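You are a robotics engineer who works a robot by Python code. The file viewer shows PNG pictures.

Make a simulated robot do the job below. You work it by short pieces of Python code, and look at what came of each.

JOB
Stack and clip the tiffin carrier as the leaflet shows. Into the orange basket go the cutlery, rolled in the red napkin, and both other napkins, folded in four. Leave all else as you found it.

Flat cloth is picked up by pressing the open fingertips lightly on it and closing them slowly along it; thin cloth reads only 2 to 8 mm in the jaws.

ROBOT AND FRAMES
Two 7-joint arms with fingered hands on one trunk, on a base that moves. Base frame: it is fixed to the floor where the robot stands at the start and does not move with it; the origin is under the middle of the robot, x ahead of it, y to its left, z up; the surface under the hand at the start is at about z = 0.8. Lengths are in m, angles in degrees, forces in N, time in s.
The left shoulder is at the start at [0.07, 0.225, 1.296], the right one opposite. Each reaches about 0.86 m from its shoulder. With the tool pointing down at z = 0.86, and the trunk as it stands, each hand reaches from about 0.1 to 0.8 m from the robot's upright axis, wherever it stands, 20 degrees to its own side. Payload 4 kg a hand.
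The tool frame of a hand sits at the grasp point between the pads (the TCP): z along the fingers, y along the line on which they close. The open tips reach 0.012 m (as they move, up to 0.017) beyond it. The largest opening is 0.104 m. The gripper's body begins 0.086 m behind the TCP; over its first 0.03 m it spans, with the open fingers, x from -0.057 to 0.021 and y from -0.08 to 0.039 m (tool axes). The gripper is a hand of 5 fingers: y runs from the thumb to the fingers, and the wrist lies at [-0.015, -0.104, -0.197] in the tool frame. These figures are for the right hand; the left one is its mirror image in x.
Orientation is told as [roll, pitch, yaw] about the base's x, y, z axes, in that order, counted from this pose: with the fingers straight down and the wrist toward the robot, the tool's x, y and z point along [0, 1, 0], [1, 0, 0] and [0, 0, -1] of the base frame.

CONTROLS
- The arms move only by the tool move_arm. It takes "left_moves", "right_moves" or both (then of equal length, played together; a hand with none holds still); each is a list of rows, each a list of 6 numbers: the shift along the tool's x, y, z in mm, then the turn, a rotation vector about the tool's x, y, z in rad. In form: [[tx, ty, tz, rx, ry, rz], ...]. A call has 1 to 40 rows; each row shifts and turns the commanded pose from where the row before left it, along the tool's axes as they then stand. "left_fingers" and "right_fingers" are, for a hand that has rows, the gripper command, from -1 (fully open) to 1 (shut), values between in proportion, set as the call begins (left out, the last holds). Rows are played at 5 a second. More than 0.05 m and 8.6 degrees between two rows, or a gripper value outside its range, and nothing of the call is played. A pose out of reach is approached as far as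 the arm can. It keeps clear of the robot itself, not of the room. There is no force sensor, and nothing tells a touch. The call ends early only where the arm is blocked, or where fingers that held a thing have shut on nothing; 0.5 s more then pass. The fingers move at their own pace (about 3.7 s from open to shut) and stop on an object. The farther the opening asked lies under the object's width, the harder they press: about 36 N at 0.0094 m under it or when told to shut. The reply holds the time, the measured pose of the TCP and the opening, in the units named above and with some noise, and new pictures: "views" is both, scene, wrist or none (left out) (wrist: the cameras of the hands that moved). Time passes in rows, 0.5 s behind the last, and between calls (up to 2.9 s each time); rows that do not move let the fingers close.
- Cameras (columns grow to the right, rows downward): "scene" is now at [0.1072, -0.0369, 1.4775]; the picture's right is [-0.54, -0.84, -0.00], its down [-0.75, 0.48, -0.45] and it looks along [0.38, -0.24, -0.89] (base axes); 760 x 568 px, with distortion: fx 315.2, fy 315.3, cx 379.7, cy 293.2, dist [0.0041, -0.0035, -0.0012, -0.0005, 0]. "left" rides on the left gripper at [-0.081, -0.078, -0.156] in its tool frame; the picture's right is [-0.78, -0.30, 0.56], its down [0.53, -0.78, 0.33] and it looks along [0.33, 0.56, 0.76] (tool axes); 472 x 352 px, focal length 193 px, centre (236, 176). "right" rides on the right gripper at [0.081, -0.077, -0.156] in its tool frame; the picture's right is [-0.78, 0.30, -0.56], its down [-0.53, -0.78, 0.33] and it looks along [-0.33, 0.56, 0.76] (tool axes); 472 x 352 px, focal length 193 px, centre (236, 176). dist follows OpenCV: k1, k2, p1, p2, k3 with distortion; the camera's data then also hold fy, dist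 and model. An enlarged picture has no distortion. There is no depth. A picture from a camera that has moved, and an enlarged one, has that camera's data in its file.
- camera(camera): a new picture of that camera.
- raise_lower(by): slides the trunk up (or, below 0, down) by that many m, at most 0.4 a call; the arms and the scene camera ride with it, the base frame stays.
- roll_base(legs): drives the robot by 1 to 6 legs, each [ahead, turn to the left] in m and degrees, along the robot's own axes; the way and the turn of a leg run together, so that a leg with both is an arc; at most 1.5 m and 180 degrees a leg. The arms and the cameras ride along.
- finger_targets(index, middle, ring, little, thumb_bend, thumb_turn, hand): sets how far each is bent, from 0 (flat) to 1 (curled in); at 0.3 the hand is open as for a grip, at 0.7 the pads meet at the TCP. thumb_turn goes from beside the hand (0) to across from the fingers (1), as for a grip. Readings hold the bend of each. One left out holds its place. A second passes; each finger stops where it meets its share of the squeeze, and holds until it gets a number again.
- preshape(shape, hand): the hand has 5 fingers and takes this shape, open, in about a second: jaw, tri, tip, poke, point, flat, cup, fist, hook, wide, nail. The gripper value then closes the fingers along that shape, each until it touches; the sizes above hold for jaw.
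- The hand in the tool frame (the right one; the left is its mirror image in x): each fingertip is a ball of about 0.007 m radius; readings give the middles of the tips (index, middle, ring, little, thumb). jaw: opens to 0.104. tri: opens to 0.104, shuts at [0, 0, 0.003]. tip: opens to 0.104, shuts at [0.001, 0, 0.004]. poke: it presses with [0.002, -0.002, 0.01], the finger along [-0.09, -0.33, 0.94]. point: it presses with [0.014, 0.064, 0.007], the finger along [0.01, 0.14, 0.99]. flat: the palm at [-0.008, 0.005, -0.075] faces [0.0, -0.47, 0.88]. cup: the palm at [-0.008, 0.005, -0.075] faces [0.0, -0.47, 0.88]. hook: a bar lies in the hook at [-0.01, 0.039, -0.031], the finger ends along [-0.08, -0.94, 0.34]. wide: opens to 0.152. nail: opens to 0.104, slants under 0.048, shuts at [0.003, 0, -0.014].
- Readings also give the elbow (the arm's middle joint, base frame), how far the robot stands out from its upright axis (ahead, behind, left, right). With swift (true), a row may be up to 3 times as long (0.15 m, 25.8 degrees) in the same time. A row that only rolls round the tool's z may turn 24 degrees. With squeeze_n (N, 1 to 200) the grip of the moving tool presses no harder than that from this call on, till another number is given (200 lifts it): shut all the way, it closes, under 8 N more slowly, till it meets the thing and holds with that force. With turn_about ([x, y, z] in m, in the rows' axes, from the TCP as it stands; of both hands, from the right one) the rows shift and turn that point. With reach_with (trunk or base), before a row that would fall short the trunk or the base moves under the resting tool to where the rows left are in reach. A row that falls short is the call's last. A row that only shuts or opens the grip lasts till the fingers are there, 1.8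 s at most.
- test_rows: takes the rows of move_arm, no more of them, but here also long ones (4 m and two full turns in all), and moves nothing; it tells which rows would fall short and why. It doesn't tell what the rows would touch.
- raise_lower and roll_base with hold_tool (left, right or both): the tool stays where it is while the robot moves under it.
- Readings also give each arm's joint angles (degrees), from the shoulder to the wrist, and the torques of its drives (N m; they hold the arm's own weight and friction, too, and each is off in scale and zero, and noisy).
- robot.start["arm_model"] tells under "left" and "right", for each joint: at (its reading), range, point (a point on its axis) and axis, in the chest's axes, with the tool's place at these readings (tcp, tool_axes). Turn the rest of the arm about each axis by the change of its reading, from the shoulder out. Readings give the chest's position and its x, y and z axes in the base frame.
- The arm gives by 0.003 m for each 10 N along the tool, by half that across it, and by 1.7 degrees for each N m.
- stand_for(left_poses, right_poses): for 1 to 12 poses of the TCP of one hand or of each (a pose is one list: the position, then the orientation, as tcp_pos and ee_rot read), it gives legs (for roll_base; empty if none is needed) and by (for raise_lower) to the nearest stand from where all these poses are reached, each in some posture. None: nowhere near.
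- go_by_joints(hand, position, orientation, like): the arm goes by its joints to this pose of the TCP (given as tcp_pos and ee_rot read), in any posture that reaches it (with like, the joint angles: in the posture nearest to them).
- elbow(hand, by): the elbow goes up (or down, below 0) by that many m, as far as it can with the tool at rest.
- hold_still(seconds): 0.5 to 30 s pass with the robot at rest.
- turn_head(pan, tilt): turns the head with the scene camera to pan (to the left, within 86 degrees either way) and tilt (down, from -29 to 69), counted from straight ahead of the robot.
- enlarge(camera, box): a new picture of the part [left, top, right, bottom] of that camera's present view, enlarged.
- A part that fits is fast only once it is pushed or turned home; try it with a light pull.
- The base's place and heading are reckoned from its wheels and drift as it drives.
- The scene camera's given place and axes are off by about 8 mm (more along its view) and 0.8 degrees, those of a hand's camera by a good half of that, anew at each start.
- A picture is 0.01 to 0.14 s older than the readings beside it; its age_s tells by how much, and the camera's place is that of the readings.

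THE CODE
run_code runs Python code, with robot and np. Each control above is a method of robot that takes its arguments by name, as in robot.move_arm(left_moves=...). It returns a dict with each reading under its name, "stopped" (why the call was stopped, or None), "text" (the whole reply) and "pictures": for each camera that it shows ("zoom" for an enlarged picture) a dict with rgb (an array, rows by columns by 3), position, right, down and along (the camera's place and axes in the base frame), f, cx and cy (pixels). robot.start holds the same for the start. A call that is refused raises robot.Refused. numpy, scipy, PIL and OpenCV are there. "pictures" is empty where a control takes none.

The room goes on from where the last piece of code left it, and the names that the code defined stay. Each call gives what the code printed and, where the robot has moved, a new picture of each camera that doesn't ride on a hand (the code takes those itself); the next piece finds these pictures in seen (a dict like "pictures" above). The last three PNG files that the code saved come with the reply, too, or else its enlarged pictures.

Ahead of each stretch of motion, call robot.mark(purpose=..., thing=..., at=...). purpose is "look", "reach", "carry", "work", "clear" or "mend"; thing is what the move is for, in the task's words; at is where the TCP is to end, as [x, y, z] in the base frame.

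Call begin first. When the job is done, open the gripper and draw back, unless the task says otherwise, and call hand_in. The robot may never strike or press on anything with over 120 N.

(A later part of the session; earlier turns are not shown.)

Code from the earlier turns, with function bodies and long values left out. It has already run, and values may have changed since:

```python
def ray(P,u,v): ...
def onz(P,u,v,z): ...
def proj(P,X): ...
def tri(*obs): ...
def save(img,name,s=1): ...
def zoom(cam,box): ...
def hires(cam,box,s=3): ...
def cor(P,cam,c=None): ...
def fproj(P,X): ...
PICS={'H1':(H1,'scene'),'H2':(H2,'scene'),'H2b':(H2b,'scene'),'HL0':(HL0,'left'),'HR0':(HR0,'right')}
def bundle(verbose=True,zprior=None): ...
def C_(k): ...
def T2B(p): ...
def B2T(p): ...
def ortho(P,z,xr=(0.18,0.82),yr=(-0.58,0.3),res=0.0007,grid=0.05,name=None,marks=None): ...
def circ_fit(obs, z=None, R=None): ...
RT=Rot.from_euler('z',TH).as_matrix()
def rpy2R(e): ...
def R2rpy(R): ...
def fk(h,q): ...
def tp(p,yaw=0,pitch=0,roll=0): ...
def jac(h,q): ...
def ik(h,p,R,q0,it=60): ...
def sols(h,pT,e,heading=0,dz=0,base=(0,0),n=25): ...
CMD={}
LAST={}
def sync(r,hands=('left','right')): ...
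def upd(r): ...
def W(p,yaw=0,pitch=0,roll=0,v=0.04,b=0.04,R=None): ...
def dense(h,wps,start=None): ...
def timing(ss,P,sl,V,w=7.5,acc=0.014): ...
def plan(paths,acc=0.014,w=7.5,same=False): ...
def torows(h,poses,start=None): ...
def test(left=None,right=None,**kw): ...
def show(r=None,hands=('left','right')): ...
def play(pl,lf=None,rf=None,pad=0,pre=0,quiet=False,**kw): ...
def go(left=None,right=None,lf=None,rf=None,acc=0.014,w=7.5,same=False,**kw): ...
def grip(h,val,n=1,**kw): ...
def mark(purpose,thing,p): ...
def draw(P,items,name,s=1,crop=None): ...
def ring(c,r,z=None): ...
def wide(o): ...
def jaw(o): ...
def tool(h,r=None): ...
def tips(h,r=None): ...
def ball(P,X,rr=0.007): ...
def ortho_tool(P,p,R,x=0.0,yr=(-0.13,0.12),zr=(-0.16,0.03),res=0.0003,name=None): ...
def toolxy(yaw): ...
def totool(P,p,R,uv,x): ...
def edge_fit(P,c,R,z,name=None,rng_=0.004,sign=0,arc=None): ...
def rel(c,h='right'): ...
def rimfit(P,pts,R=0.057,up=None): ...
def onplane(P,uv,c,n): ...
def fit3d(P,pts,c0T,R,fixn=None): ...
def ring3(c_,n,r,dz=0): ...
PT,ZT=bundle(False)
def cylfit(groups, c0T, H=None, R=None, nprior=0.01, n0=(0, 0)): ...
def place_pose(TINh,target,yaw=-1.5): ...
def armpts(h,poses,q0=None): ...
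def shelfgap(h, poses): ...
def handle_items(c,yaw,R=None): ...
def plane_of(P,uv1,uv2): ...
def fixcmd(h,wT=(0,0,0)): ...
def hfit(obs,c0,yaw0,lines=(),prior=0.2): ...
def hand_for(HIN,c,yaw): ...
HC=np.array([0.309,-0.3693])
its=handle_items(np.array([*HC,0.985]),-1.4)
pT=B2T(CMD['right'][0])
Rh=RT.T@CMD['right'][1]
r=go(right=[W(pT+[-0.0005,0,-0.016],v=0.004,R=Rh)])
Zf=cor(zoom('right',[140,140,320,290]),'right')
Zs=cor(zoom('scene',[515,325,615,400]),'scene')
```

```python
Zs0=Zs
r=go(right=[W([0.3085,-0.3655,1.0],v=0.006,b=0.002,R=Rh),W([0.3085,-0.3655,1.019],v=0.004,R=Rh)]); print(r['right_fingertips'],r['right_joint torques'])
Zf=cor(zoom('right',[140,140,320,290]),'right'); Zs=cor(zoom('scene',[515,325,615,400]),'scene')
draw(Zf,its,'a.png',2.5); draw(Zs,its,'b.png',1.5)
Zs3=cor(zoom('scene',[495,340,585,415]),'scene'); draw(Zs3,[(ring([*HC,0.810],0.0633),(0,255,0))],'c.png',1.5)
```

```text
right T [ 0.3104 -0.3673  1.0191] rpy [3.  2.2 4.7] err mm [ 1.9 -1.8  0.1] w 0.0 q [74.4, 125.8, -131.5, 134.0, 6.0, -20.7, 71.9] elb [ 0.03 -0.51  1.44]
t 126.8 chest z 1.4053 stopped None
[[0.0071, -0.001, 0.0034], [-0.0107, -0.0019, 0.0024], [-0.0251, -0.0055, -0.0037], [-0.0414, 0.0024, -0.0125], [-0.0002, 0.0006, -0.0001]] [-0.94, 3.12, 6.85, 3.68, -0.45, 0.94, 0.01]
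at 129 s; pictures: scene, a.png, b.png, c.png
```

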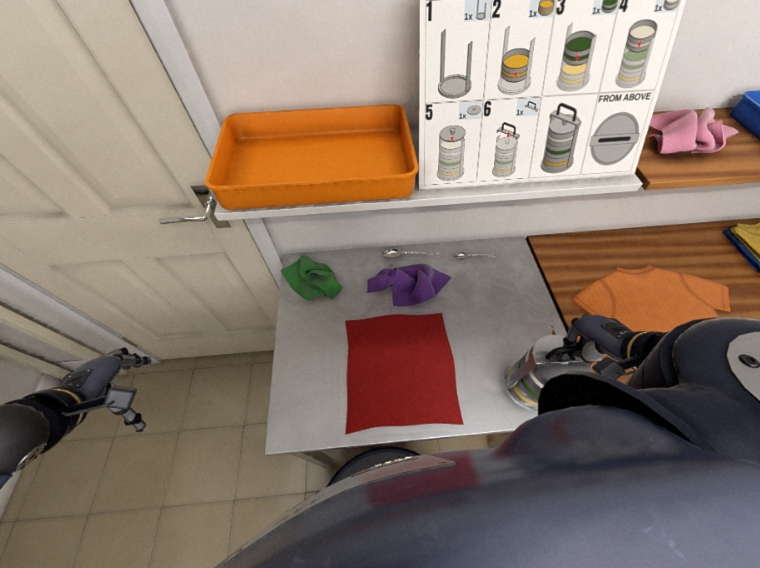

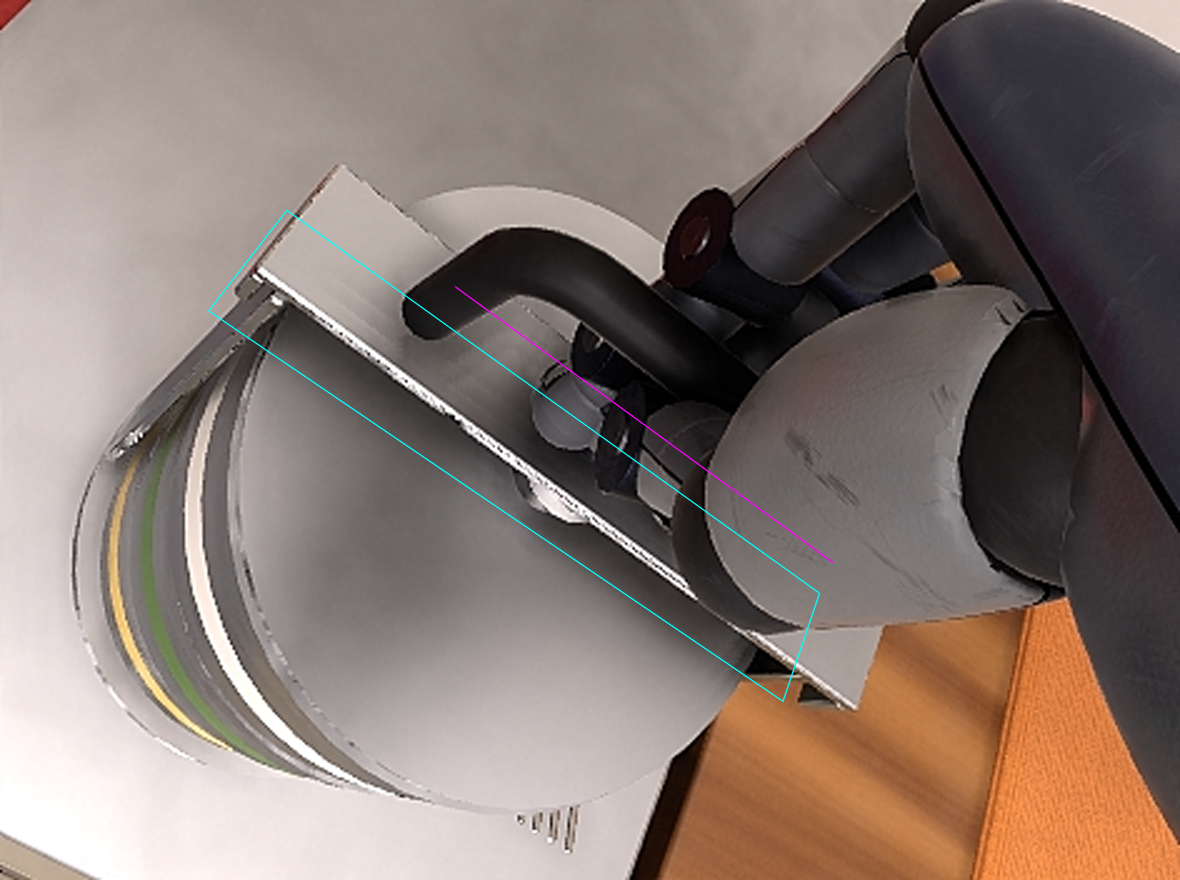

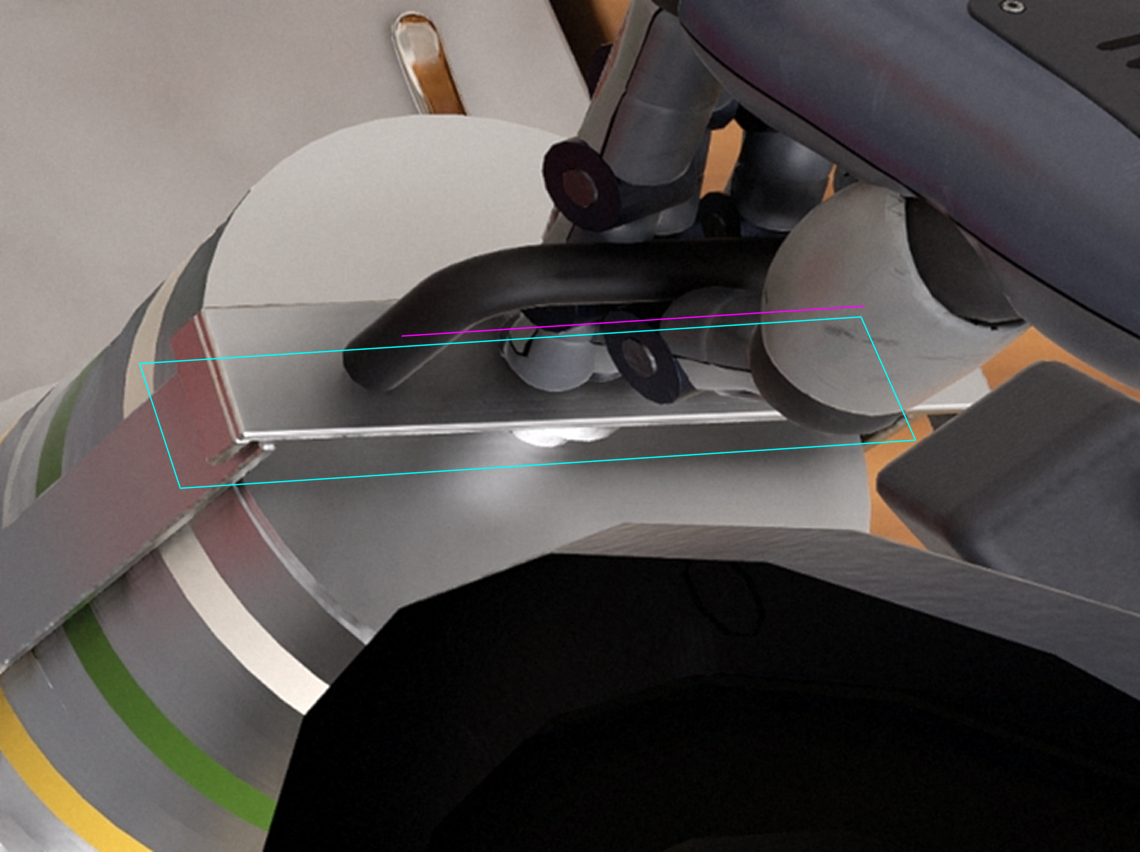

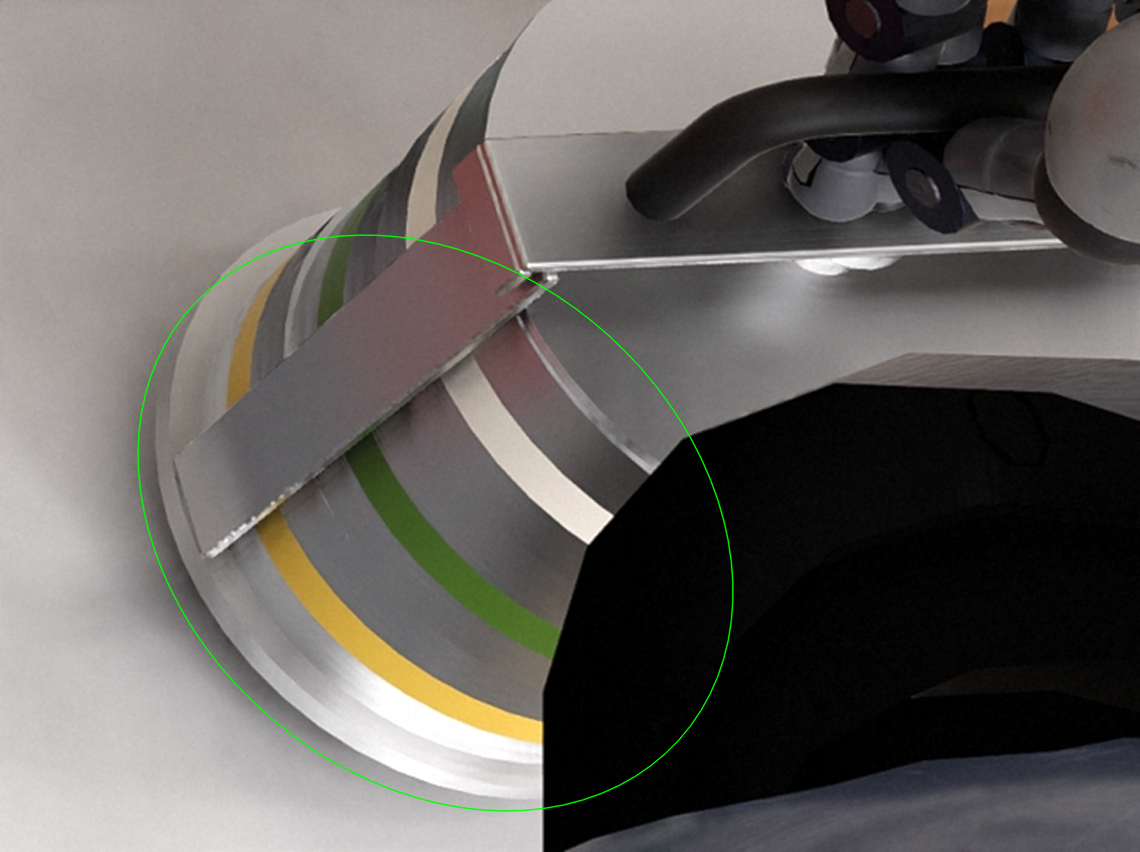

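```python
mark('carry','tiffin carrier',[0.3085,-0.365,0.995])
r=go(right=[W([0.3078,-0.3645,0.9945],v=0.006,R=Rh)],acc=0.005); print(r['right_joint torques'])
mark('clear','tiffin carrier',[0.33,-0.365,1.06])
r=grip('right',wide(0.045),n=1); print(r['right_fingertips'])
Zs3=cor(zoom('scene',[495,335,595,415]),'scene'); draw(Zs3,[(ring([*HC,0.810],0.0633),(0,255,0))],'c.png',1.5)
Zf=cor(zoom('right',[140,140,320,290]),'right'); save(Zf['rgb'],'a.png',2)
```

```text
right T [ 0.309  -0.3653  0.9948] rpy [3.  2.1 4.7] err mm [ 1.2 -0.8  0.3] w 0.0 q [81.5, 124.6, -139.6, 131.0, 2.0, -21.4, 72.8] elb [ 0.03 -0.51  1.42]
t 130.6 chest z 1.4053 stopped None
[-1.07, 1.69, 6.52, 3.08, -0.42, 0.87, -0.02]
right T [ 0.3081 -0.3647  0.994 ] rpy [2.9 2.1 4.7] err mm [ 0.3 -0.2 -0.5] w 0.046 q [81.8, 124.6, -140.0, 130.9, 1.9, -21.6, 72.9] elb [ 0.03 -0.51  1.42]
t 132.2 chest z 1.4053 stopped None
[[0.0057, 0.0285, 0.0044], [-0.0108, 0.0294, 0.0037], [-0.027, 0.0295, 0.0001], [-0.0418, 0.0315, -0.0121], [0.0, -0.0317, 0.0029]]
at 132 s; pictures: scene, c.png, a.png
```

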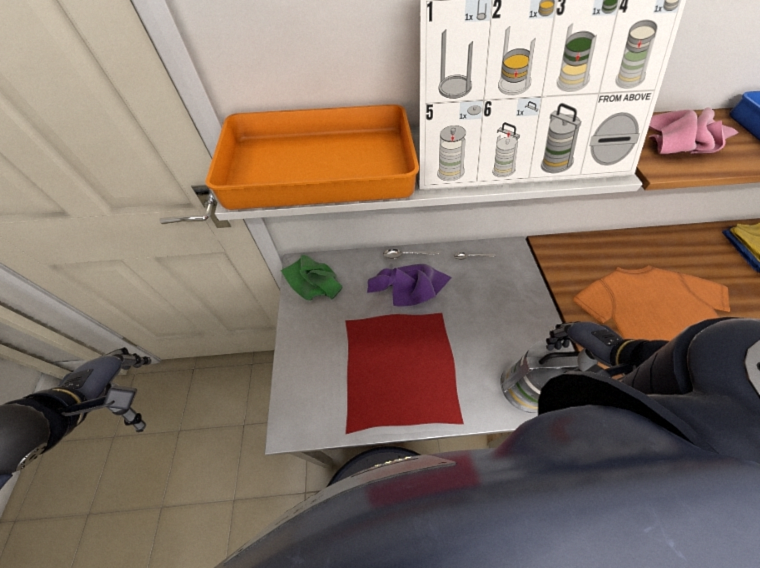

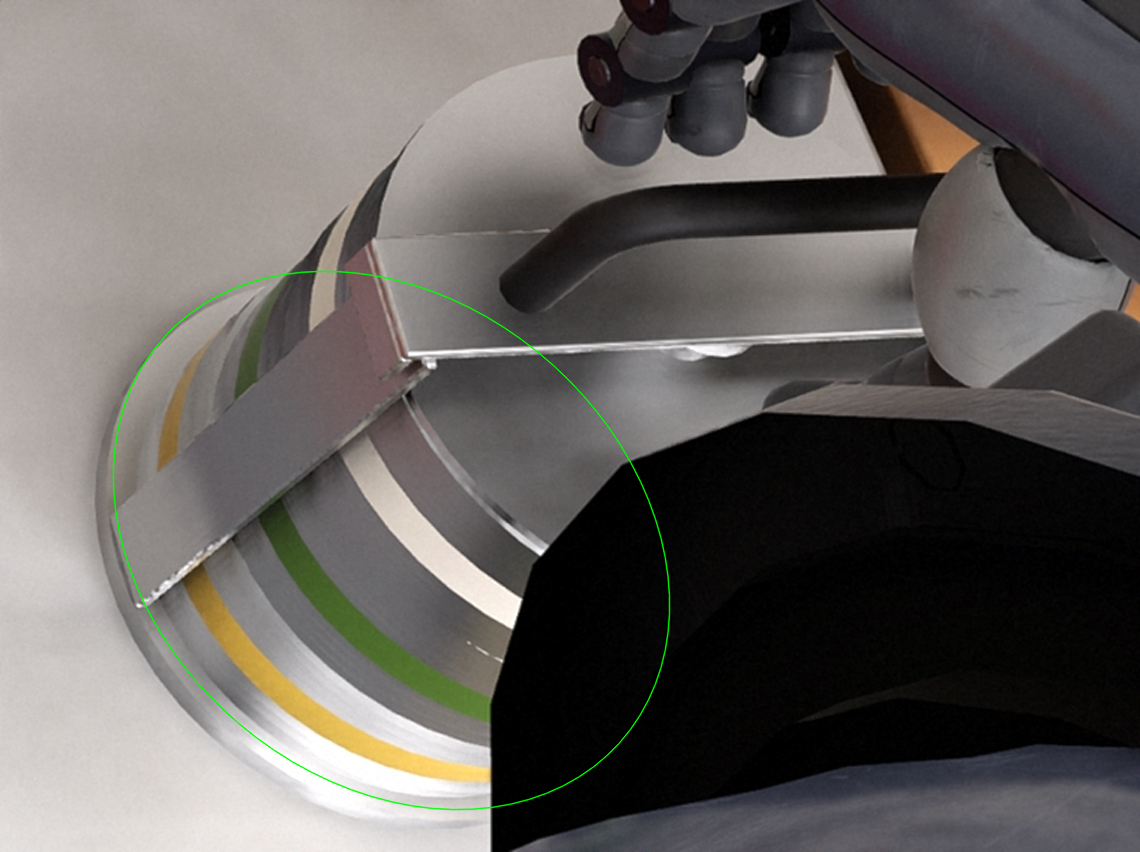

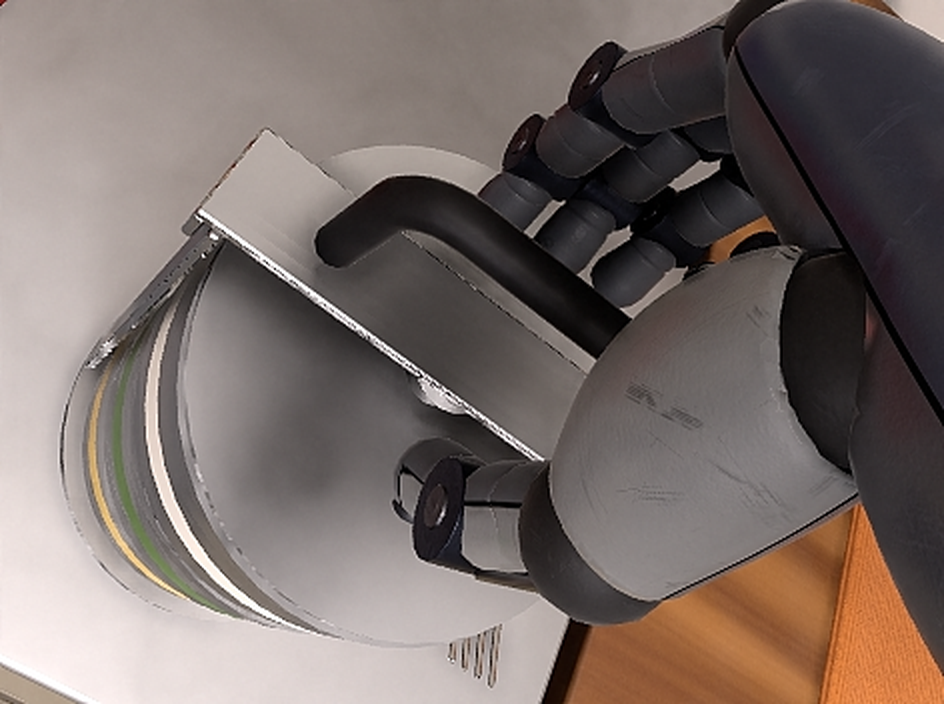

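```python
H5=hires('scene',[255,225,625,465],4); PICS['H5']=(H5,'scene')
ortho(C_('H5'),ZT+0.002,xr=(0.19,0.82),yr=(-0.56,0.3),name='o.png')
Zsp=zoom('scene',[378,228,502,282]); PICS['Zsp']=(Zsp,'scene'); save(Zsp['rgb'],'sp.png',1.6)
Hb=hires('scene',[195,90,435,225],4); PICS['Hb']=(Hb,'scene'); save(Hb['rgb'],'b.png')
```

```text
at 132 s; pictures: o.png, sp.png, b.png
```

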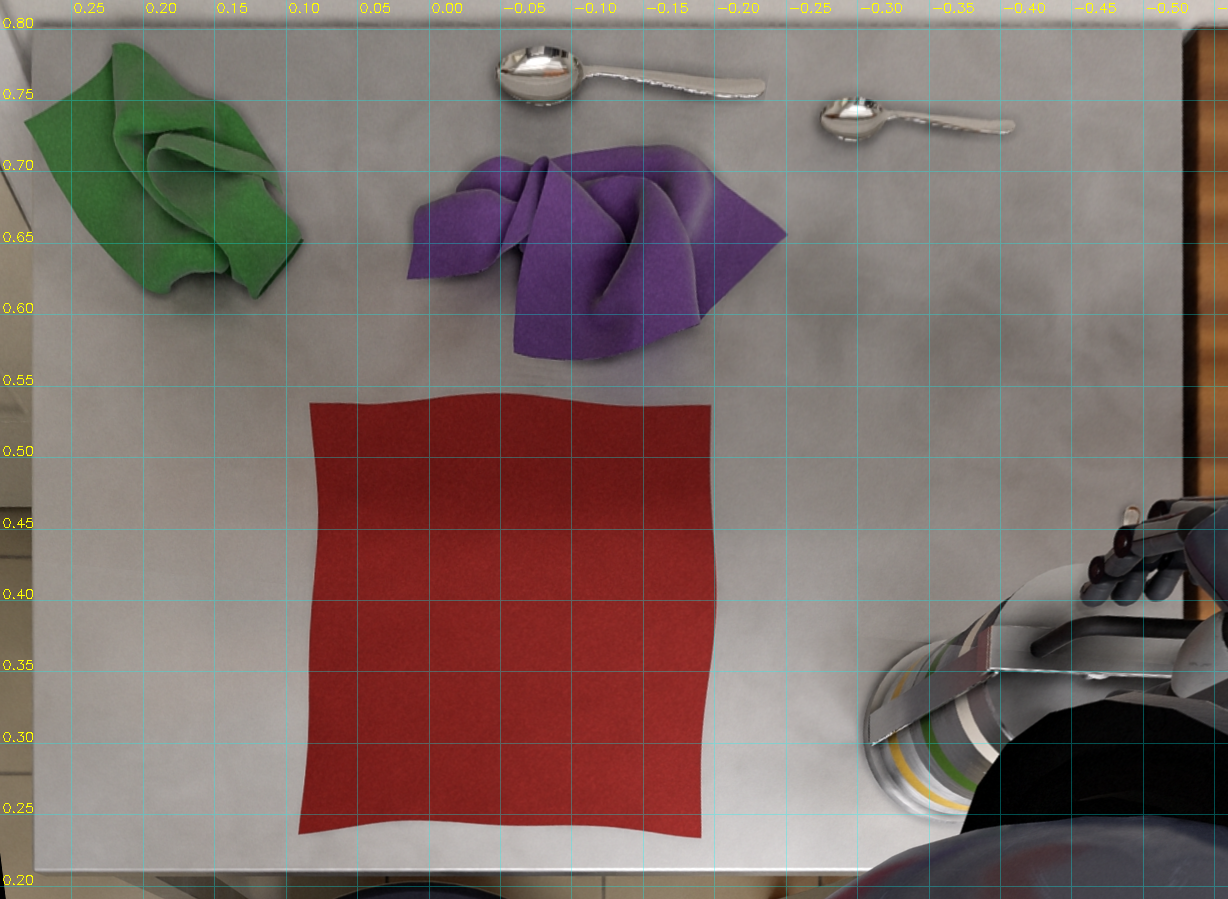

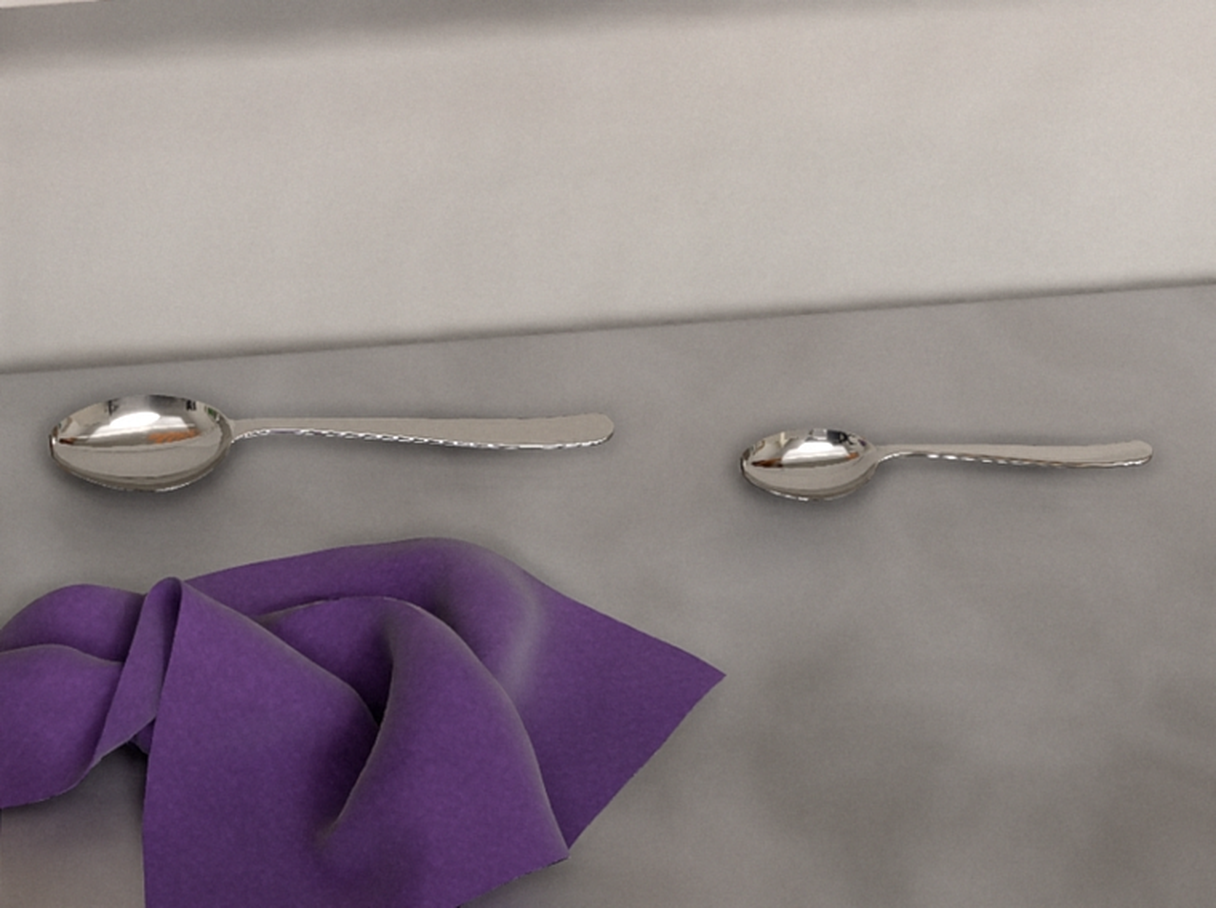

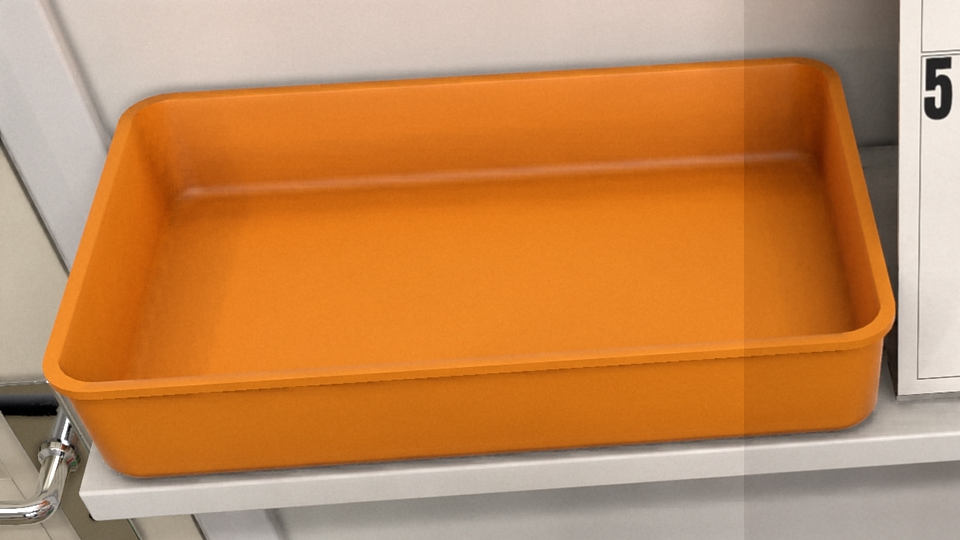

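```python
import inspect
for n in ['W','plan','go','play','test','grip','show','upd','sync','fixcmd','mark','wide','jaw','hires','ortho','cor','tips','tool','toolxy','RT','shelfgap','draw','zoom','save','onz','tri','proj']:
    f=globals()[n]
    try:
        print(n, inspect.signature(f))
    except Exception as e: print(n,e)
show()
print(LAST.keys() if hasattr(LAST,'keys') else LAST)
print(CMD)
```

```text
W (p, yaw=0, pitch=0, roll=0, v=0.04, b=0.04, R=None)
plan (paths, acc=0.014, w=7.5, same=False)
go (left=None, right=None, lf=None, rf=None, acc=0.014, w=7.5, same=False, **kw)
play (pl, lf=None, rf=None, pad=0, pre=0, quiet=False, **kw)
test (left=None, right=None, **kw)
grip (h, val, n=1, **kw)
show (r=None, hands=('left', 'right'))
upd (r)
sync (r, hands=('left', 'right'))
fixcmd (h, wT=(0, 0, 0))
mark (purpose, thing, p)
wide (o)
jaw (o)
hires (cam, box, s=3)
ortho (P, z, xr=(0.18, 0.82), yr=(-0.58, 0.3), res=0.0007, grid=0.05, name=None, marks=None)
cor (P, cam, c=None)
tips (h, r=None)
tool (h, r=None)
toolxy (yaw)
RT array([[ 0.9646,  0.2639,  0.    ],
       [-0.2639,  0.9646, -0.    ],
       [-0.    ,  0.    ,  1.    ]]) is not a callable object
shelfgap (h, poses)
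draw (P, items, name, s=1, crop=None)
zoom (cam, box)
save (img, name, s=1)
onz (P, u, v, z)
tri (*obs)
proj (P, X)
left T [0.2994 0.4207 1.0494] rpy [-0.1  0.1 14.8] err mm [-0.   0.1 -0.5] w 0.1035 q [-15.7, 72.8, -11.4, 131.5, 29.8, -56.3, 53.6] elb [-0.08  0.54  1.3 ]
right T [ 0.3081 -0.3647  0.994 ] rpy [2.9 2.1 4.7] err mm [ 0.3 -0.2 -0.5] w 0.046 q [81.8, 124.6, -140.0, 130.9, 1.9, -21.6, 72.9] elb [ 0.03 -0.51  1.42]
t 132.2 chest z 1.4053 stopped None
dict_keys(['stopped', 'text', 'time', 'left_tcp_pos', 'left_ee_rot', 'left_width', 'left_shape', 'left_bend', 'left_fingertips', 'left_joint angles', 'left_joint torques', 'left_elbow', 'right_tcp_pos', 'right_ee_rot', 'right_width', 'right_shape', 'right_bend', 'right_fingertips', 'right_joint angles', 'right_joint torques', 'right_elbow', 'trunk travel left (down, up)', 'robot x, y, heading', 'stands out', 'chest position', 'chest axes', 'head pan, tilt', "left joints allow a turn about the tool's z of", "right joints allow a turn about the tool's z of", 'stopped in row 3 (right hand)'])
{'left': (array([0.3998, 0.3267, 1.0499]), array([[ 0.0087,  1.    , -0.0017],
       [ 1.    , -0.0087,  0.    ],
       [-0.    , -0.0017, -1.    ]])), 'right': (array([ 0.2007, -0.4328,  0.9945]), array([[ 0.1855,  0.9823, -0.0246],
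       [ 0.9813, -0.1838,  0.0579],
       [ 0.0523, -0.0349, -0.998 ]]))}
at 132 s; pictures: none, as the robot has not moved
```

```python
r=robot.camera(camera='scene')
save(r['pictures']['scene']['rgb'],'s.png',1.6)
P=cor(hires('scene',[255,225,625,465],4),'scene')
o=ortho(P,0.801,name='o.png')
print(LAST['text'])
```

```text
time: 132.2
left_tcp_pos: [0.3998, 0.3268, 1.0494]
left_ee_rot: [-0.1, 0.1, -0.5]
left_width: 0.1035
left_shape: jaw
left_bend: [0.3, 0.3, 0.3, 0.3, 0.3, 0.97]
left_fingertips: [[-0.0064, 0.0584, 0.0038], [0.0112, 0.059, 0.0044], [0.0279, 0.0602, 0.0001], [0.043, 0.0571, -0.0188], [-0.0002, -0.0593, 0.0027]]
left_joint angles: [-15.7, 72.8, -11.4, 131.5, 29.8, -56.3, 53.6]
left_joint torques: [5.71, 9.88, 6.89, 2.96, -0.68, 0.36, -0.04]
left_elbow: [0.061, 0.539, 1.302]
right_tcp_pos: [0.2009, -0.4331, 0.994]
right_ee_rot: [2.9, 2.1, -10.6]
right_width: 0.046
right_shape: wide
right_bend: [0.53, 0.53, 0.53, 0.53, 0.51, 1.0]
right_fingertips: [[0.0057, 0.0285, 0.0044], [-0.0108, 0.0294, 0.0037], [-0.027, 0.0295, 0.0001], [-0.0418, 0.0315, -0.0121], [0.0, -0.0317, 0.0029]]
right_joint angles: [81.8, 124.6, -140.0, 130.9, 1.9, -21.6, 72.9]
right_joint torques: [-3.38, 0.56, 4.31, 1.79, -0.02, 0.35, -0.1]
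right_elbow: [-0.107, -0.504, 1.415]
right joints allow a turn about the tool's z of: [100.0, -290.0]
trunk travel left (down, up): [-0.901, 0.039]
robot x, y, heading: [0.0013, -0.002, 0.0]
stands out: [0.48, 0.27, 0.62, 0.58]
chest position: [-0.0002, -0.0, 1.4053]
chest axes: [[1.0, 0.0, 0.0002], [0.0, 1.0, -0.0001], [-0.0002, 0.0001, 1.0]]
head pan, tilt: [-20.1, 58.0]
at 132 s; pictures: s.png, o.png
```

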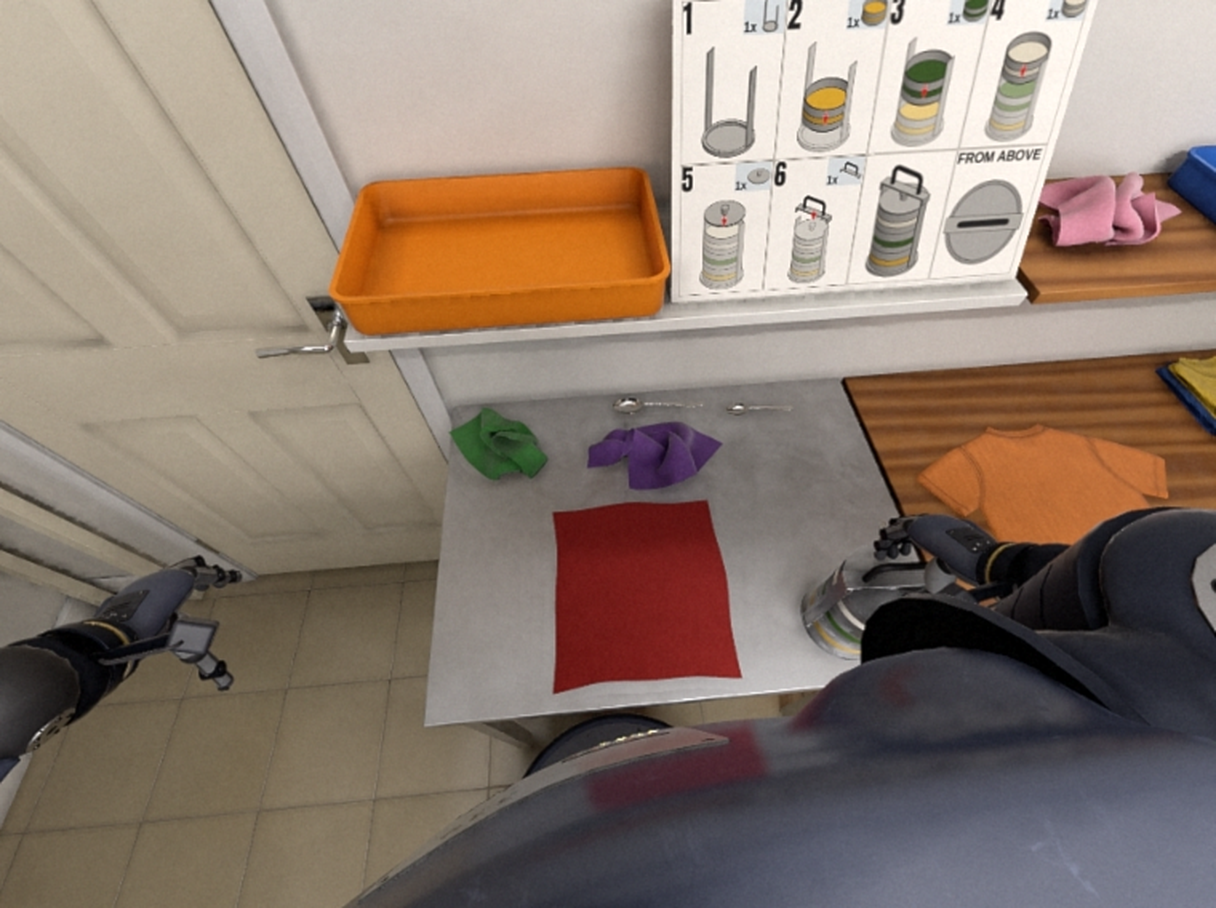

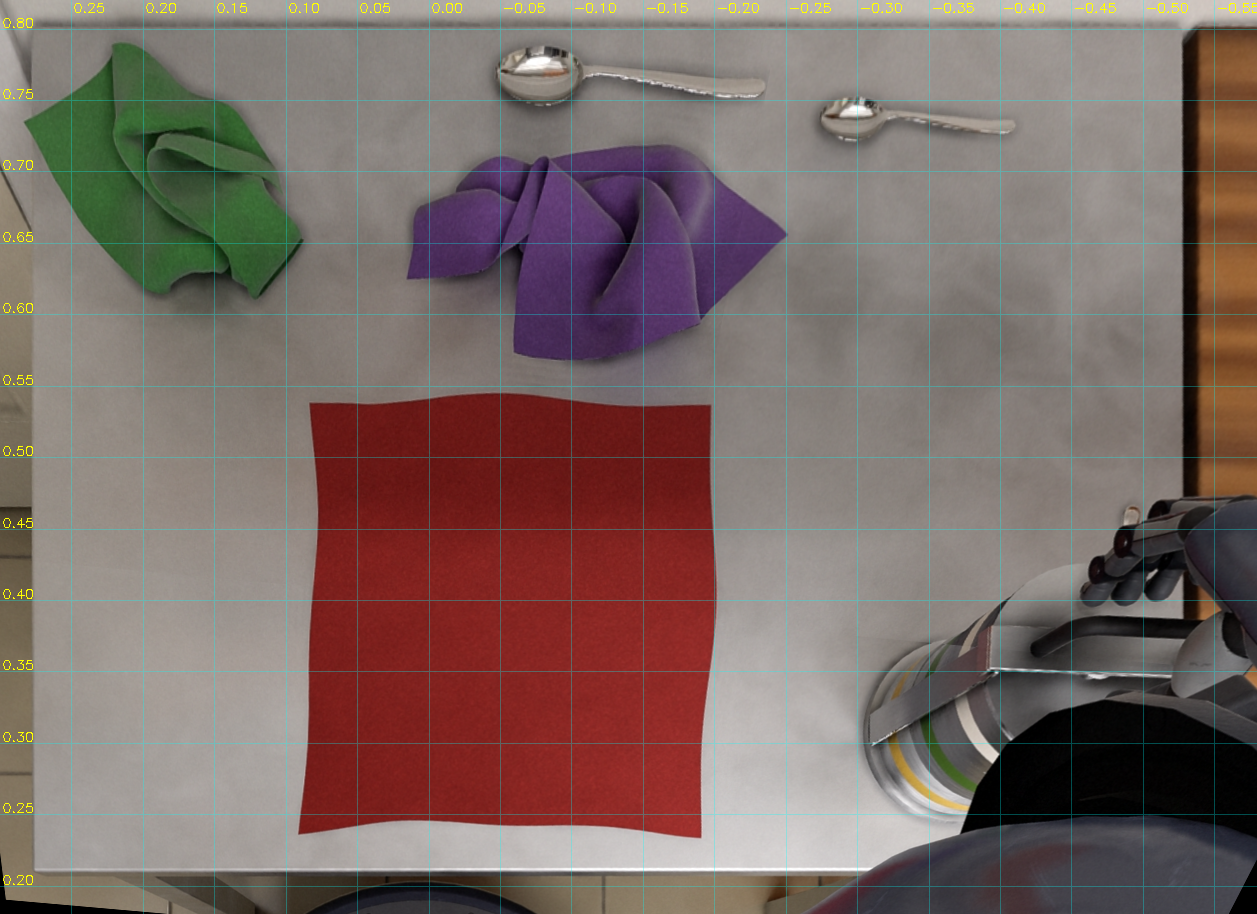

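```python
print(list(PICS.keys()))
for k in PICS:
    p=PICS[k]
    try: print(k, p['rgb'].shape, np.round(B2T(p['position']),3), np.round(B2T(p['along']),2), round(p['f']))
    except Exception as e: print(k,e)
Pz=cor(hires('scene',[100,150,340,390],4),'scene')
PICS['wall1']=Pz
save(Pz['rgb'],'a.png',1)
```

```text
['H1', 'H2', 'H2b', 'HL0', 'HR0', 'H3', 'HL1', 'HR1', 'HR2f', 'HR3', 'HR4', 'HR5', 'HR6', 'H4', 'Zf', 'Zs', 'Zh', 'H5', 'Zsp', 'Hb']
H1 tuple indices must be integers or slices, not str
H2 tuple indices must be integers or slices, not str
H2b tuple indices must be integers or slices, not str
HL0 tuple indices must be integers or slices, not str
HR0 tuple indices must be integers or slices, not str
H3 tuple indices must be integers or slices, not str
HL1 tuple indices must be integers or slices, not str
HR1 tuple indices must be integers or slices, not str
HR2f tuple indices must be integers or slices, not str
HR3 tuple indices must be integers or slices, not str
HR4 tuple indices must be integers or slices, not str
HR5 tuple indices must be integers or slices, not str
HR6 tuple indices must be integers or slices, not str
H4 tuple indices must be integers or slices, not str
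Zf tuple indices must be integers or slices, not str
Zs tuple indices must be integers or slices, not str
Zh tuple indices must be integers or slices, not str
H5 tuple indices must be integers or slices, not str
Zsp tuple indices must be integers or slices, not str
Hb tuple indices must be integers or slices, not str
at 132 s; pictures: a.png
```

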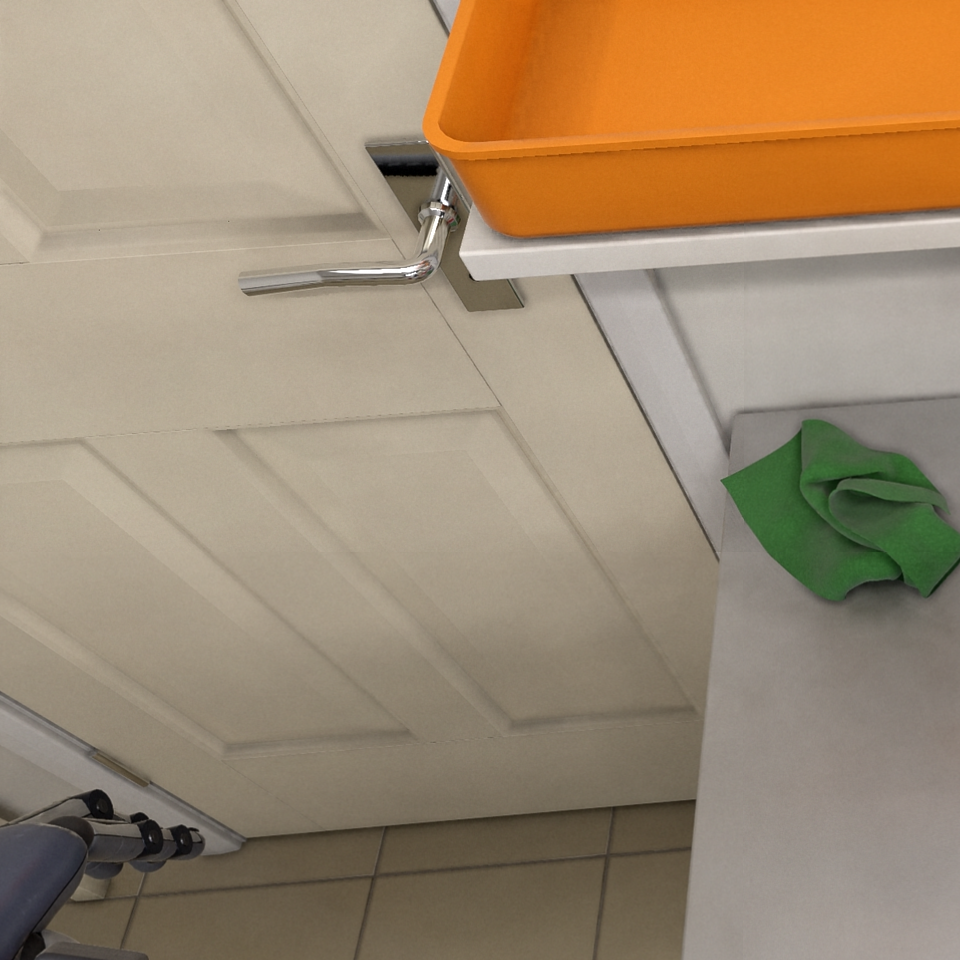

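```python
Pz=PICS.pop('wall1')
for uv in [(246,838),(386,827),(613,808),(695,800),(240,850),(200,855)]:
    print(uv, np.round(B2T(onz(Pz,*uv,0.0)),3))
for uv in [(737,412),(950,398)]:
    print(uv, np.round(B2T(onz(Pz,*uv,ZT)),3))
for k in PICS:
    p=C_(k)
    print(k, PICS[k][1] if isinstance(PICS[k][1],str) else '', p['rgb'].shape, np.round(B2T(p['position']),3), np.round(B2T(p['along']),2), round(p['f']))
save(C_('H1')['rgb'],'a.png',0.6)
```

```text
(246, 838) [0.814 1.14  0.   ]
(386, 827) [0.812 0.956 0.   ]
(613, 808) [0.812 0.654 0.   ]
(695, 800) [0.813 0.545 0.   ]
(240, 850) [0.797 1.143 0.   ]
(200, 855) [0.795 1.195 0.   ]
(737, 412) [0.805 0.276 0.799]
(950, 398) [0.803 0.101 0.799]
H1 scene (1284, 1740, 3) [ 0.131 -0.013  1.534] [ 0.82 -0.29 -0.5 ] 948
H2 scene (1110, 1500, 3) [0.115 0.011 1.496] [ 0.53 -0.04 -0.85] 948
H2b scene (540, 1620, 3) [0.115 0.011 1.496] [ 0.53 -0.04 -0.85] 949
HL0 left (1056, 1056, 3) [ 0.321 -0.072  1.14 ] [ 0.45  0.47 -0.76] 580
HR0 right (1056, 960, 3) [ 0.367 -0.342  1.173] [ 0.62 -0.18 -0.77] 580
H3 scene (1110, 1590, 3) [0.115 0.011 1.635] [ 0.53 -0.04 -0.85] 949
HL1 left (1056, 1056, 3) [ 0.321 -0.073  1.279] [ 0.45  0.47 -0.76] 580
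HR1 right (876, 960, 3) [0.316 0.213 1.075] [ 0.68 -0.09 -0.73] 580
HR2f right (756, 960, 3) [0.315 0.228 0.988] [ 0.67 -0.1  -0.74] 580
HR3 right (816, 936, 3) [0.223 0.212 1.048] [ 0.67 -0.   -0.74] 580
HR4 right (756, 936, 3) [0.223 0.208 0.99 ] [ 0.67 -0.   -0.74] 580
HR5 right (756, 936, 3) [0.225 0.208 1.019] [ 0.67 -0.   -0.74] 580
HR6 right (726, 930, 3) [ 0.239 -0.276  1.202] [ 0.44 -0.37 -0.82] 580
H4 scene (940, 1440, 3) [0.115 0.011 1.637] [ 0.53 -0.04 -0.85] 1262
Zf right (352, 472, 3) [ 0.239 -0.276  1.202] [ 0.44 -0.37 -0.82] 716
Zs scene (568, 760, 3) [0.115 0.011 1.637] [ 0.53 -0.04 -0.85] 1625
Zh scene (568, 760, 3) [0.113 0.013 1.604] [ 0.53 -0.04 -0.85] 3258
H5 scene (960, 1480, 3) [0.114 0.011 1.605] [ 0.53 -0.04 -0.85] 1262
Zsp scene (568, 760, 3) [0.114 0.011 1.605] [ 0.53 -0.04 -0.85] 1932
Hb scene (540, 960, 3) [0.114 0.011 1.605] [ 0.53 -0.04 -0.85] 1264
at 132 s; pictures: a.png
```

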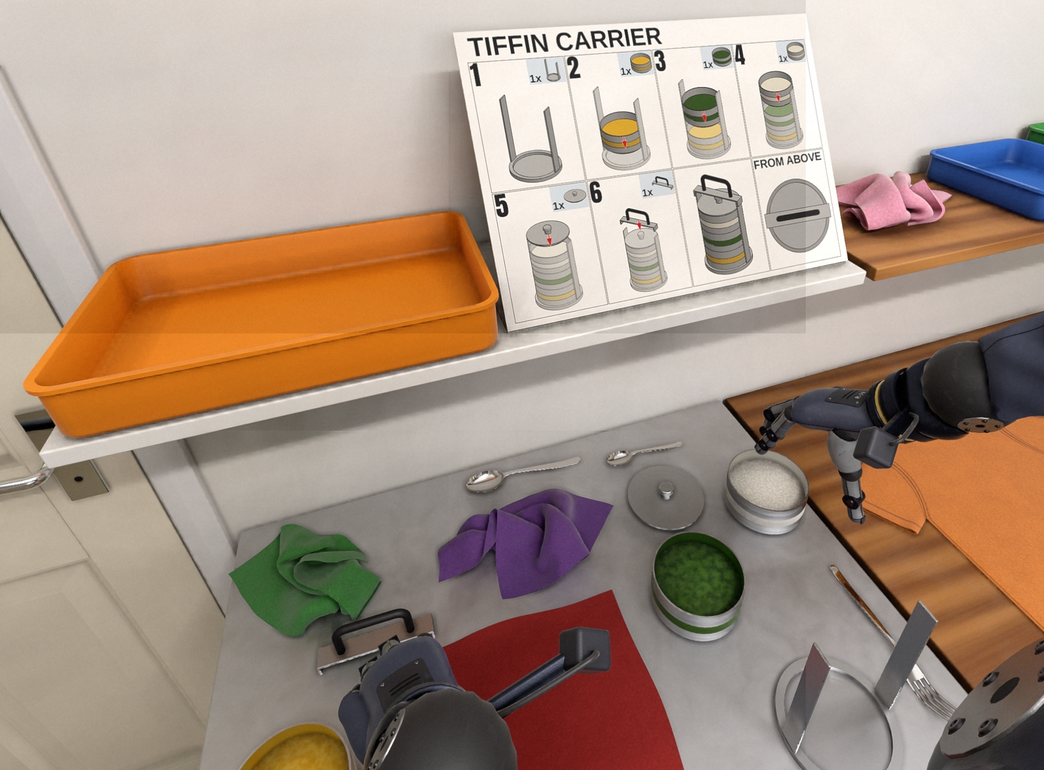

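```python
path=[W((0.308,-0.365,1.065),4.7,2.1,2.9,v=0.03,b=0.02),W((0.36,-0.47,1.06),50,b=0.04),W((0.38,-0.495,0.97),90)]
print(test(right=path))
path2=path+[W((0.38,-0.488,0.82),90)]
print(test(right=path2))
```

```text
17 rows: every row is in reach
right fingertips at the last pose, as now bent (base frame): [[0.238, -0.549, 0.966], [0.255, -0.553, 0.966], [0.27, -0.557, 0.97], [0.285, -0.558, 0.982], [0.228, -0.608, 0.967]]
{'stopped': None, 'text': 'every row is in reach\nright fingertips at the last pose, as now bent (base frame): [[0.238, -0.549, 0.966], [0.255, -0.553, 0.966], [0.27, -0.557, 0.97], [0.285, -0.558, 0.982], [0.228, -0.608, 0.967]]', 'every row is in reach': '', 'right fingertips at the last pose, as now bent (base frame)': [[0.238, -0.549, 0.966], [0.255, -0.553, 0.966], [0.27, -0.557, 0.97], [0.285, -0.558, 0.982], [0.228, -0.608, 0.967]], 'pictures': {}}
20 rows: every row is in reach
right fingertips at the last pose, as now bent (base frame): [[0.24, -0.542, 0.816], [0.256, -0.547, 0.816], [0.272, -0.551, 0.82], [0.287, -0.552, 0.832], [0.23, -0.602, 0.817]]
{'stopped': None, 'text': 'every row is in reach\nright fingertips at the last pose, as now bent (base frame): [[0.24, -0.542, 0.816], [0.256, -0.547, 0.816], [0.272, -0.551, 0.82], [0.287, -0.552, 0.832], [0.23, -0.602, 0.817]]', 'every row is in reach': '', 'right fingertips at the last pose, as now bent (base frame)': [[0.24, -0.542, 0.816], [0.256, -0.547, 0.816], [0.272, -0.551, 0.82], [0.287, -0.552, 0.832], [0.23, -0.602, 0.817]], 'pictures': {}}
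at 132 s; pictures: scene
```

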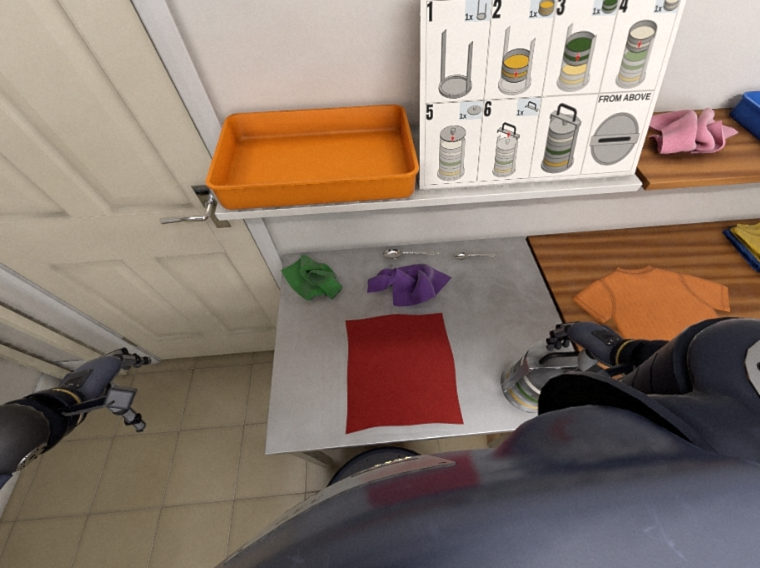

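```python
mark('reach','fork',(0.378,-0.488,0.803))
path=[W((0.308,-0.365,1.07),4.7,2.1,2.9,v=0.03,b=0.02),W((0.36,-0.46,1.07),48,b=0.04),W((0.385,-0.495,1.02),90)]
r=go(right=path)
r=upd(robot.preshape(shape='nail',hand='right'))
show()
print(LAST['right_fingertips'],LAST['right_bend'])
Pr=cor(hires('right',[60,0,420,352],3),'right')
save(Pr['rgb'],'a.png',1)
```

```text
right T [ 0.3858 -0.4951  1.0193] rpy [ 0.2  0.  89.9] err mm [ 0.8 -0.1 -0.7] w 0.0445 q [24.7, 99.9, -78.2, 78.5, -21.7, 61.8, 46.7] elb [ 0.2  -0.52  1.44]
t 135.9 chest z 1.4053 stopped None
left T [0.2997 0.4206 1.0495] rpy [-0.1  0.1 14.8] err mm [ 0.3 -0.  -0.4] w 0.1035 q [-15.7, 72.8, -11.4, 131.5, 29.8, -56.3, 53.7] elb [-0.08  0.54  1.3 ]
right T [ 0.3859 -0.4952  1.0197] rpy [ 0.2  0.1 89.7] err mm [ 0.9 -0.2 -0.3] w 0.092 q [24.7, 100.0, -78.2, 78.6, -21.6, 61.7, 46.7] elb [ 0.2  -0.52  1.44]
t 136.8 chest z 1.4053 stopped None
[[0.0002, 0.0587, 0.0026], [-0.0085, -0.0029, -0.0438], [-0.0251, -0.0081, -0.0519], [-0.0372, -0.0098, -0.0578], [-0.0008, -0.0593, 0.0019]] [0.31, 0.91, 0.93, 0.94, 0.34, 0.98]
at 143 s; pictures: scene, a.png
```

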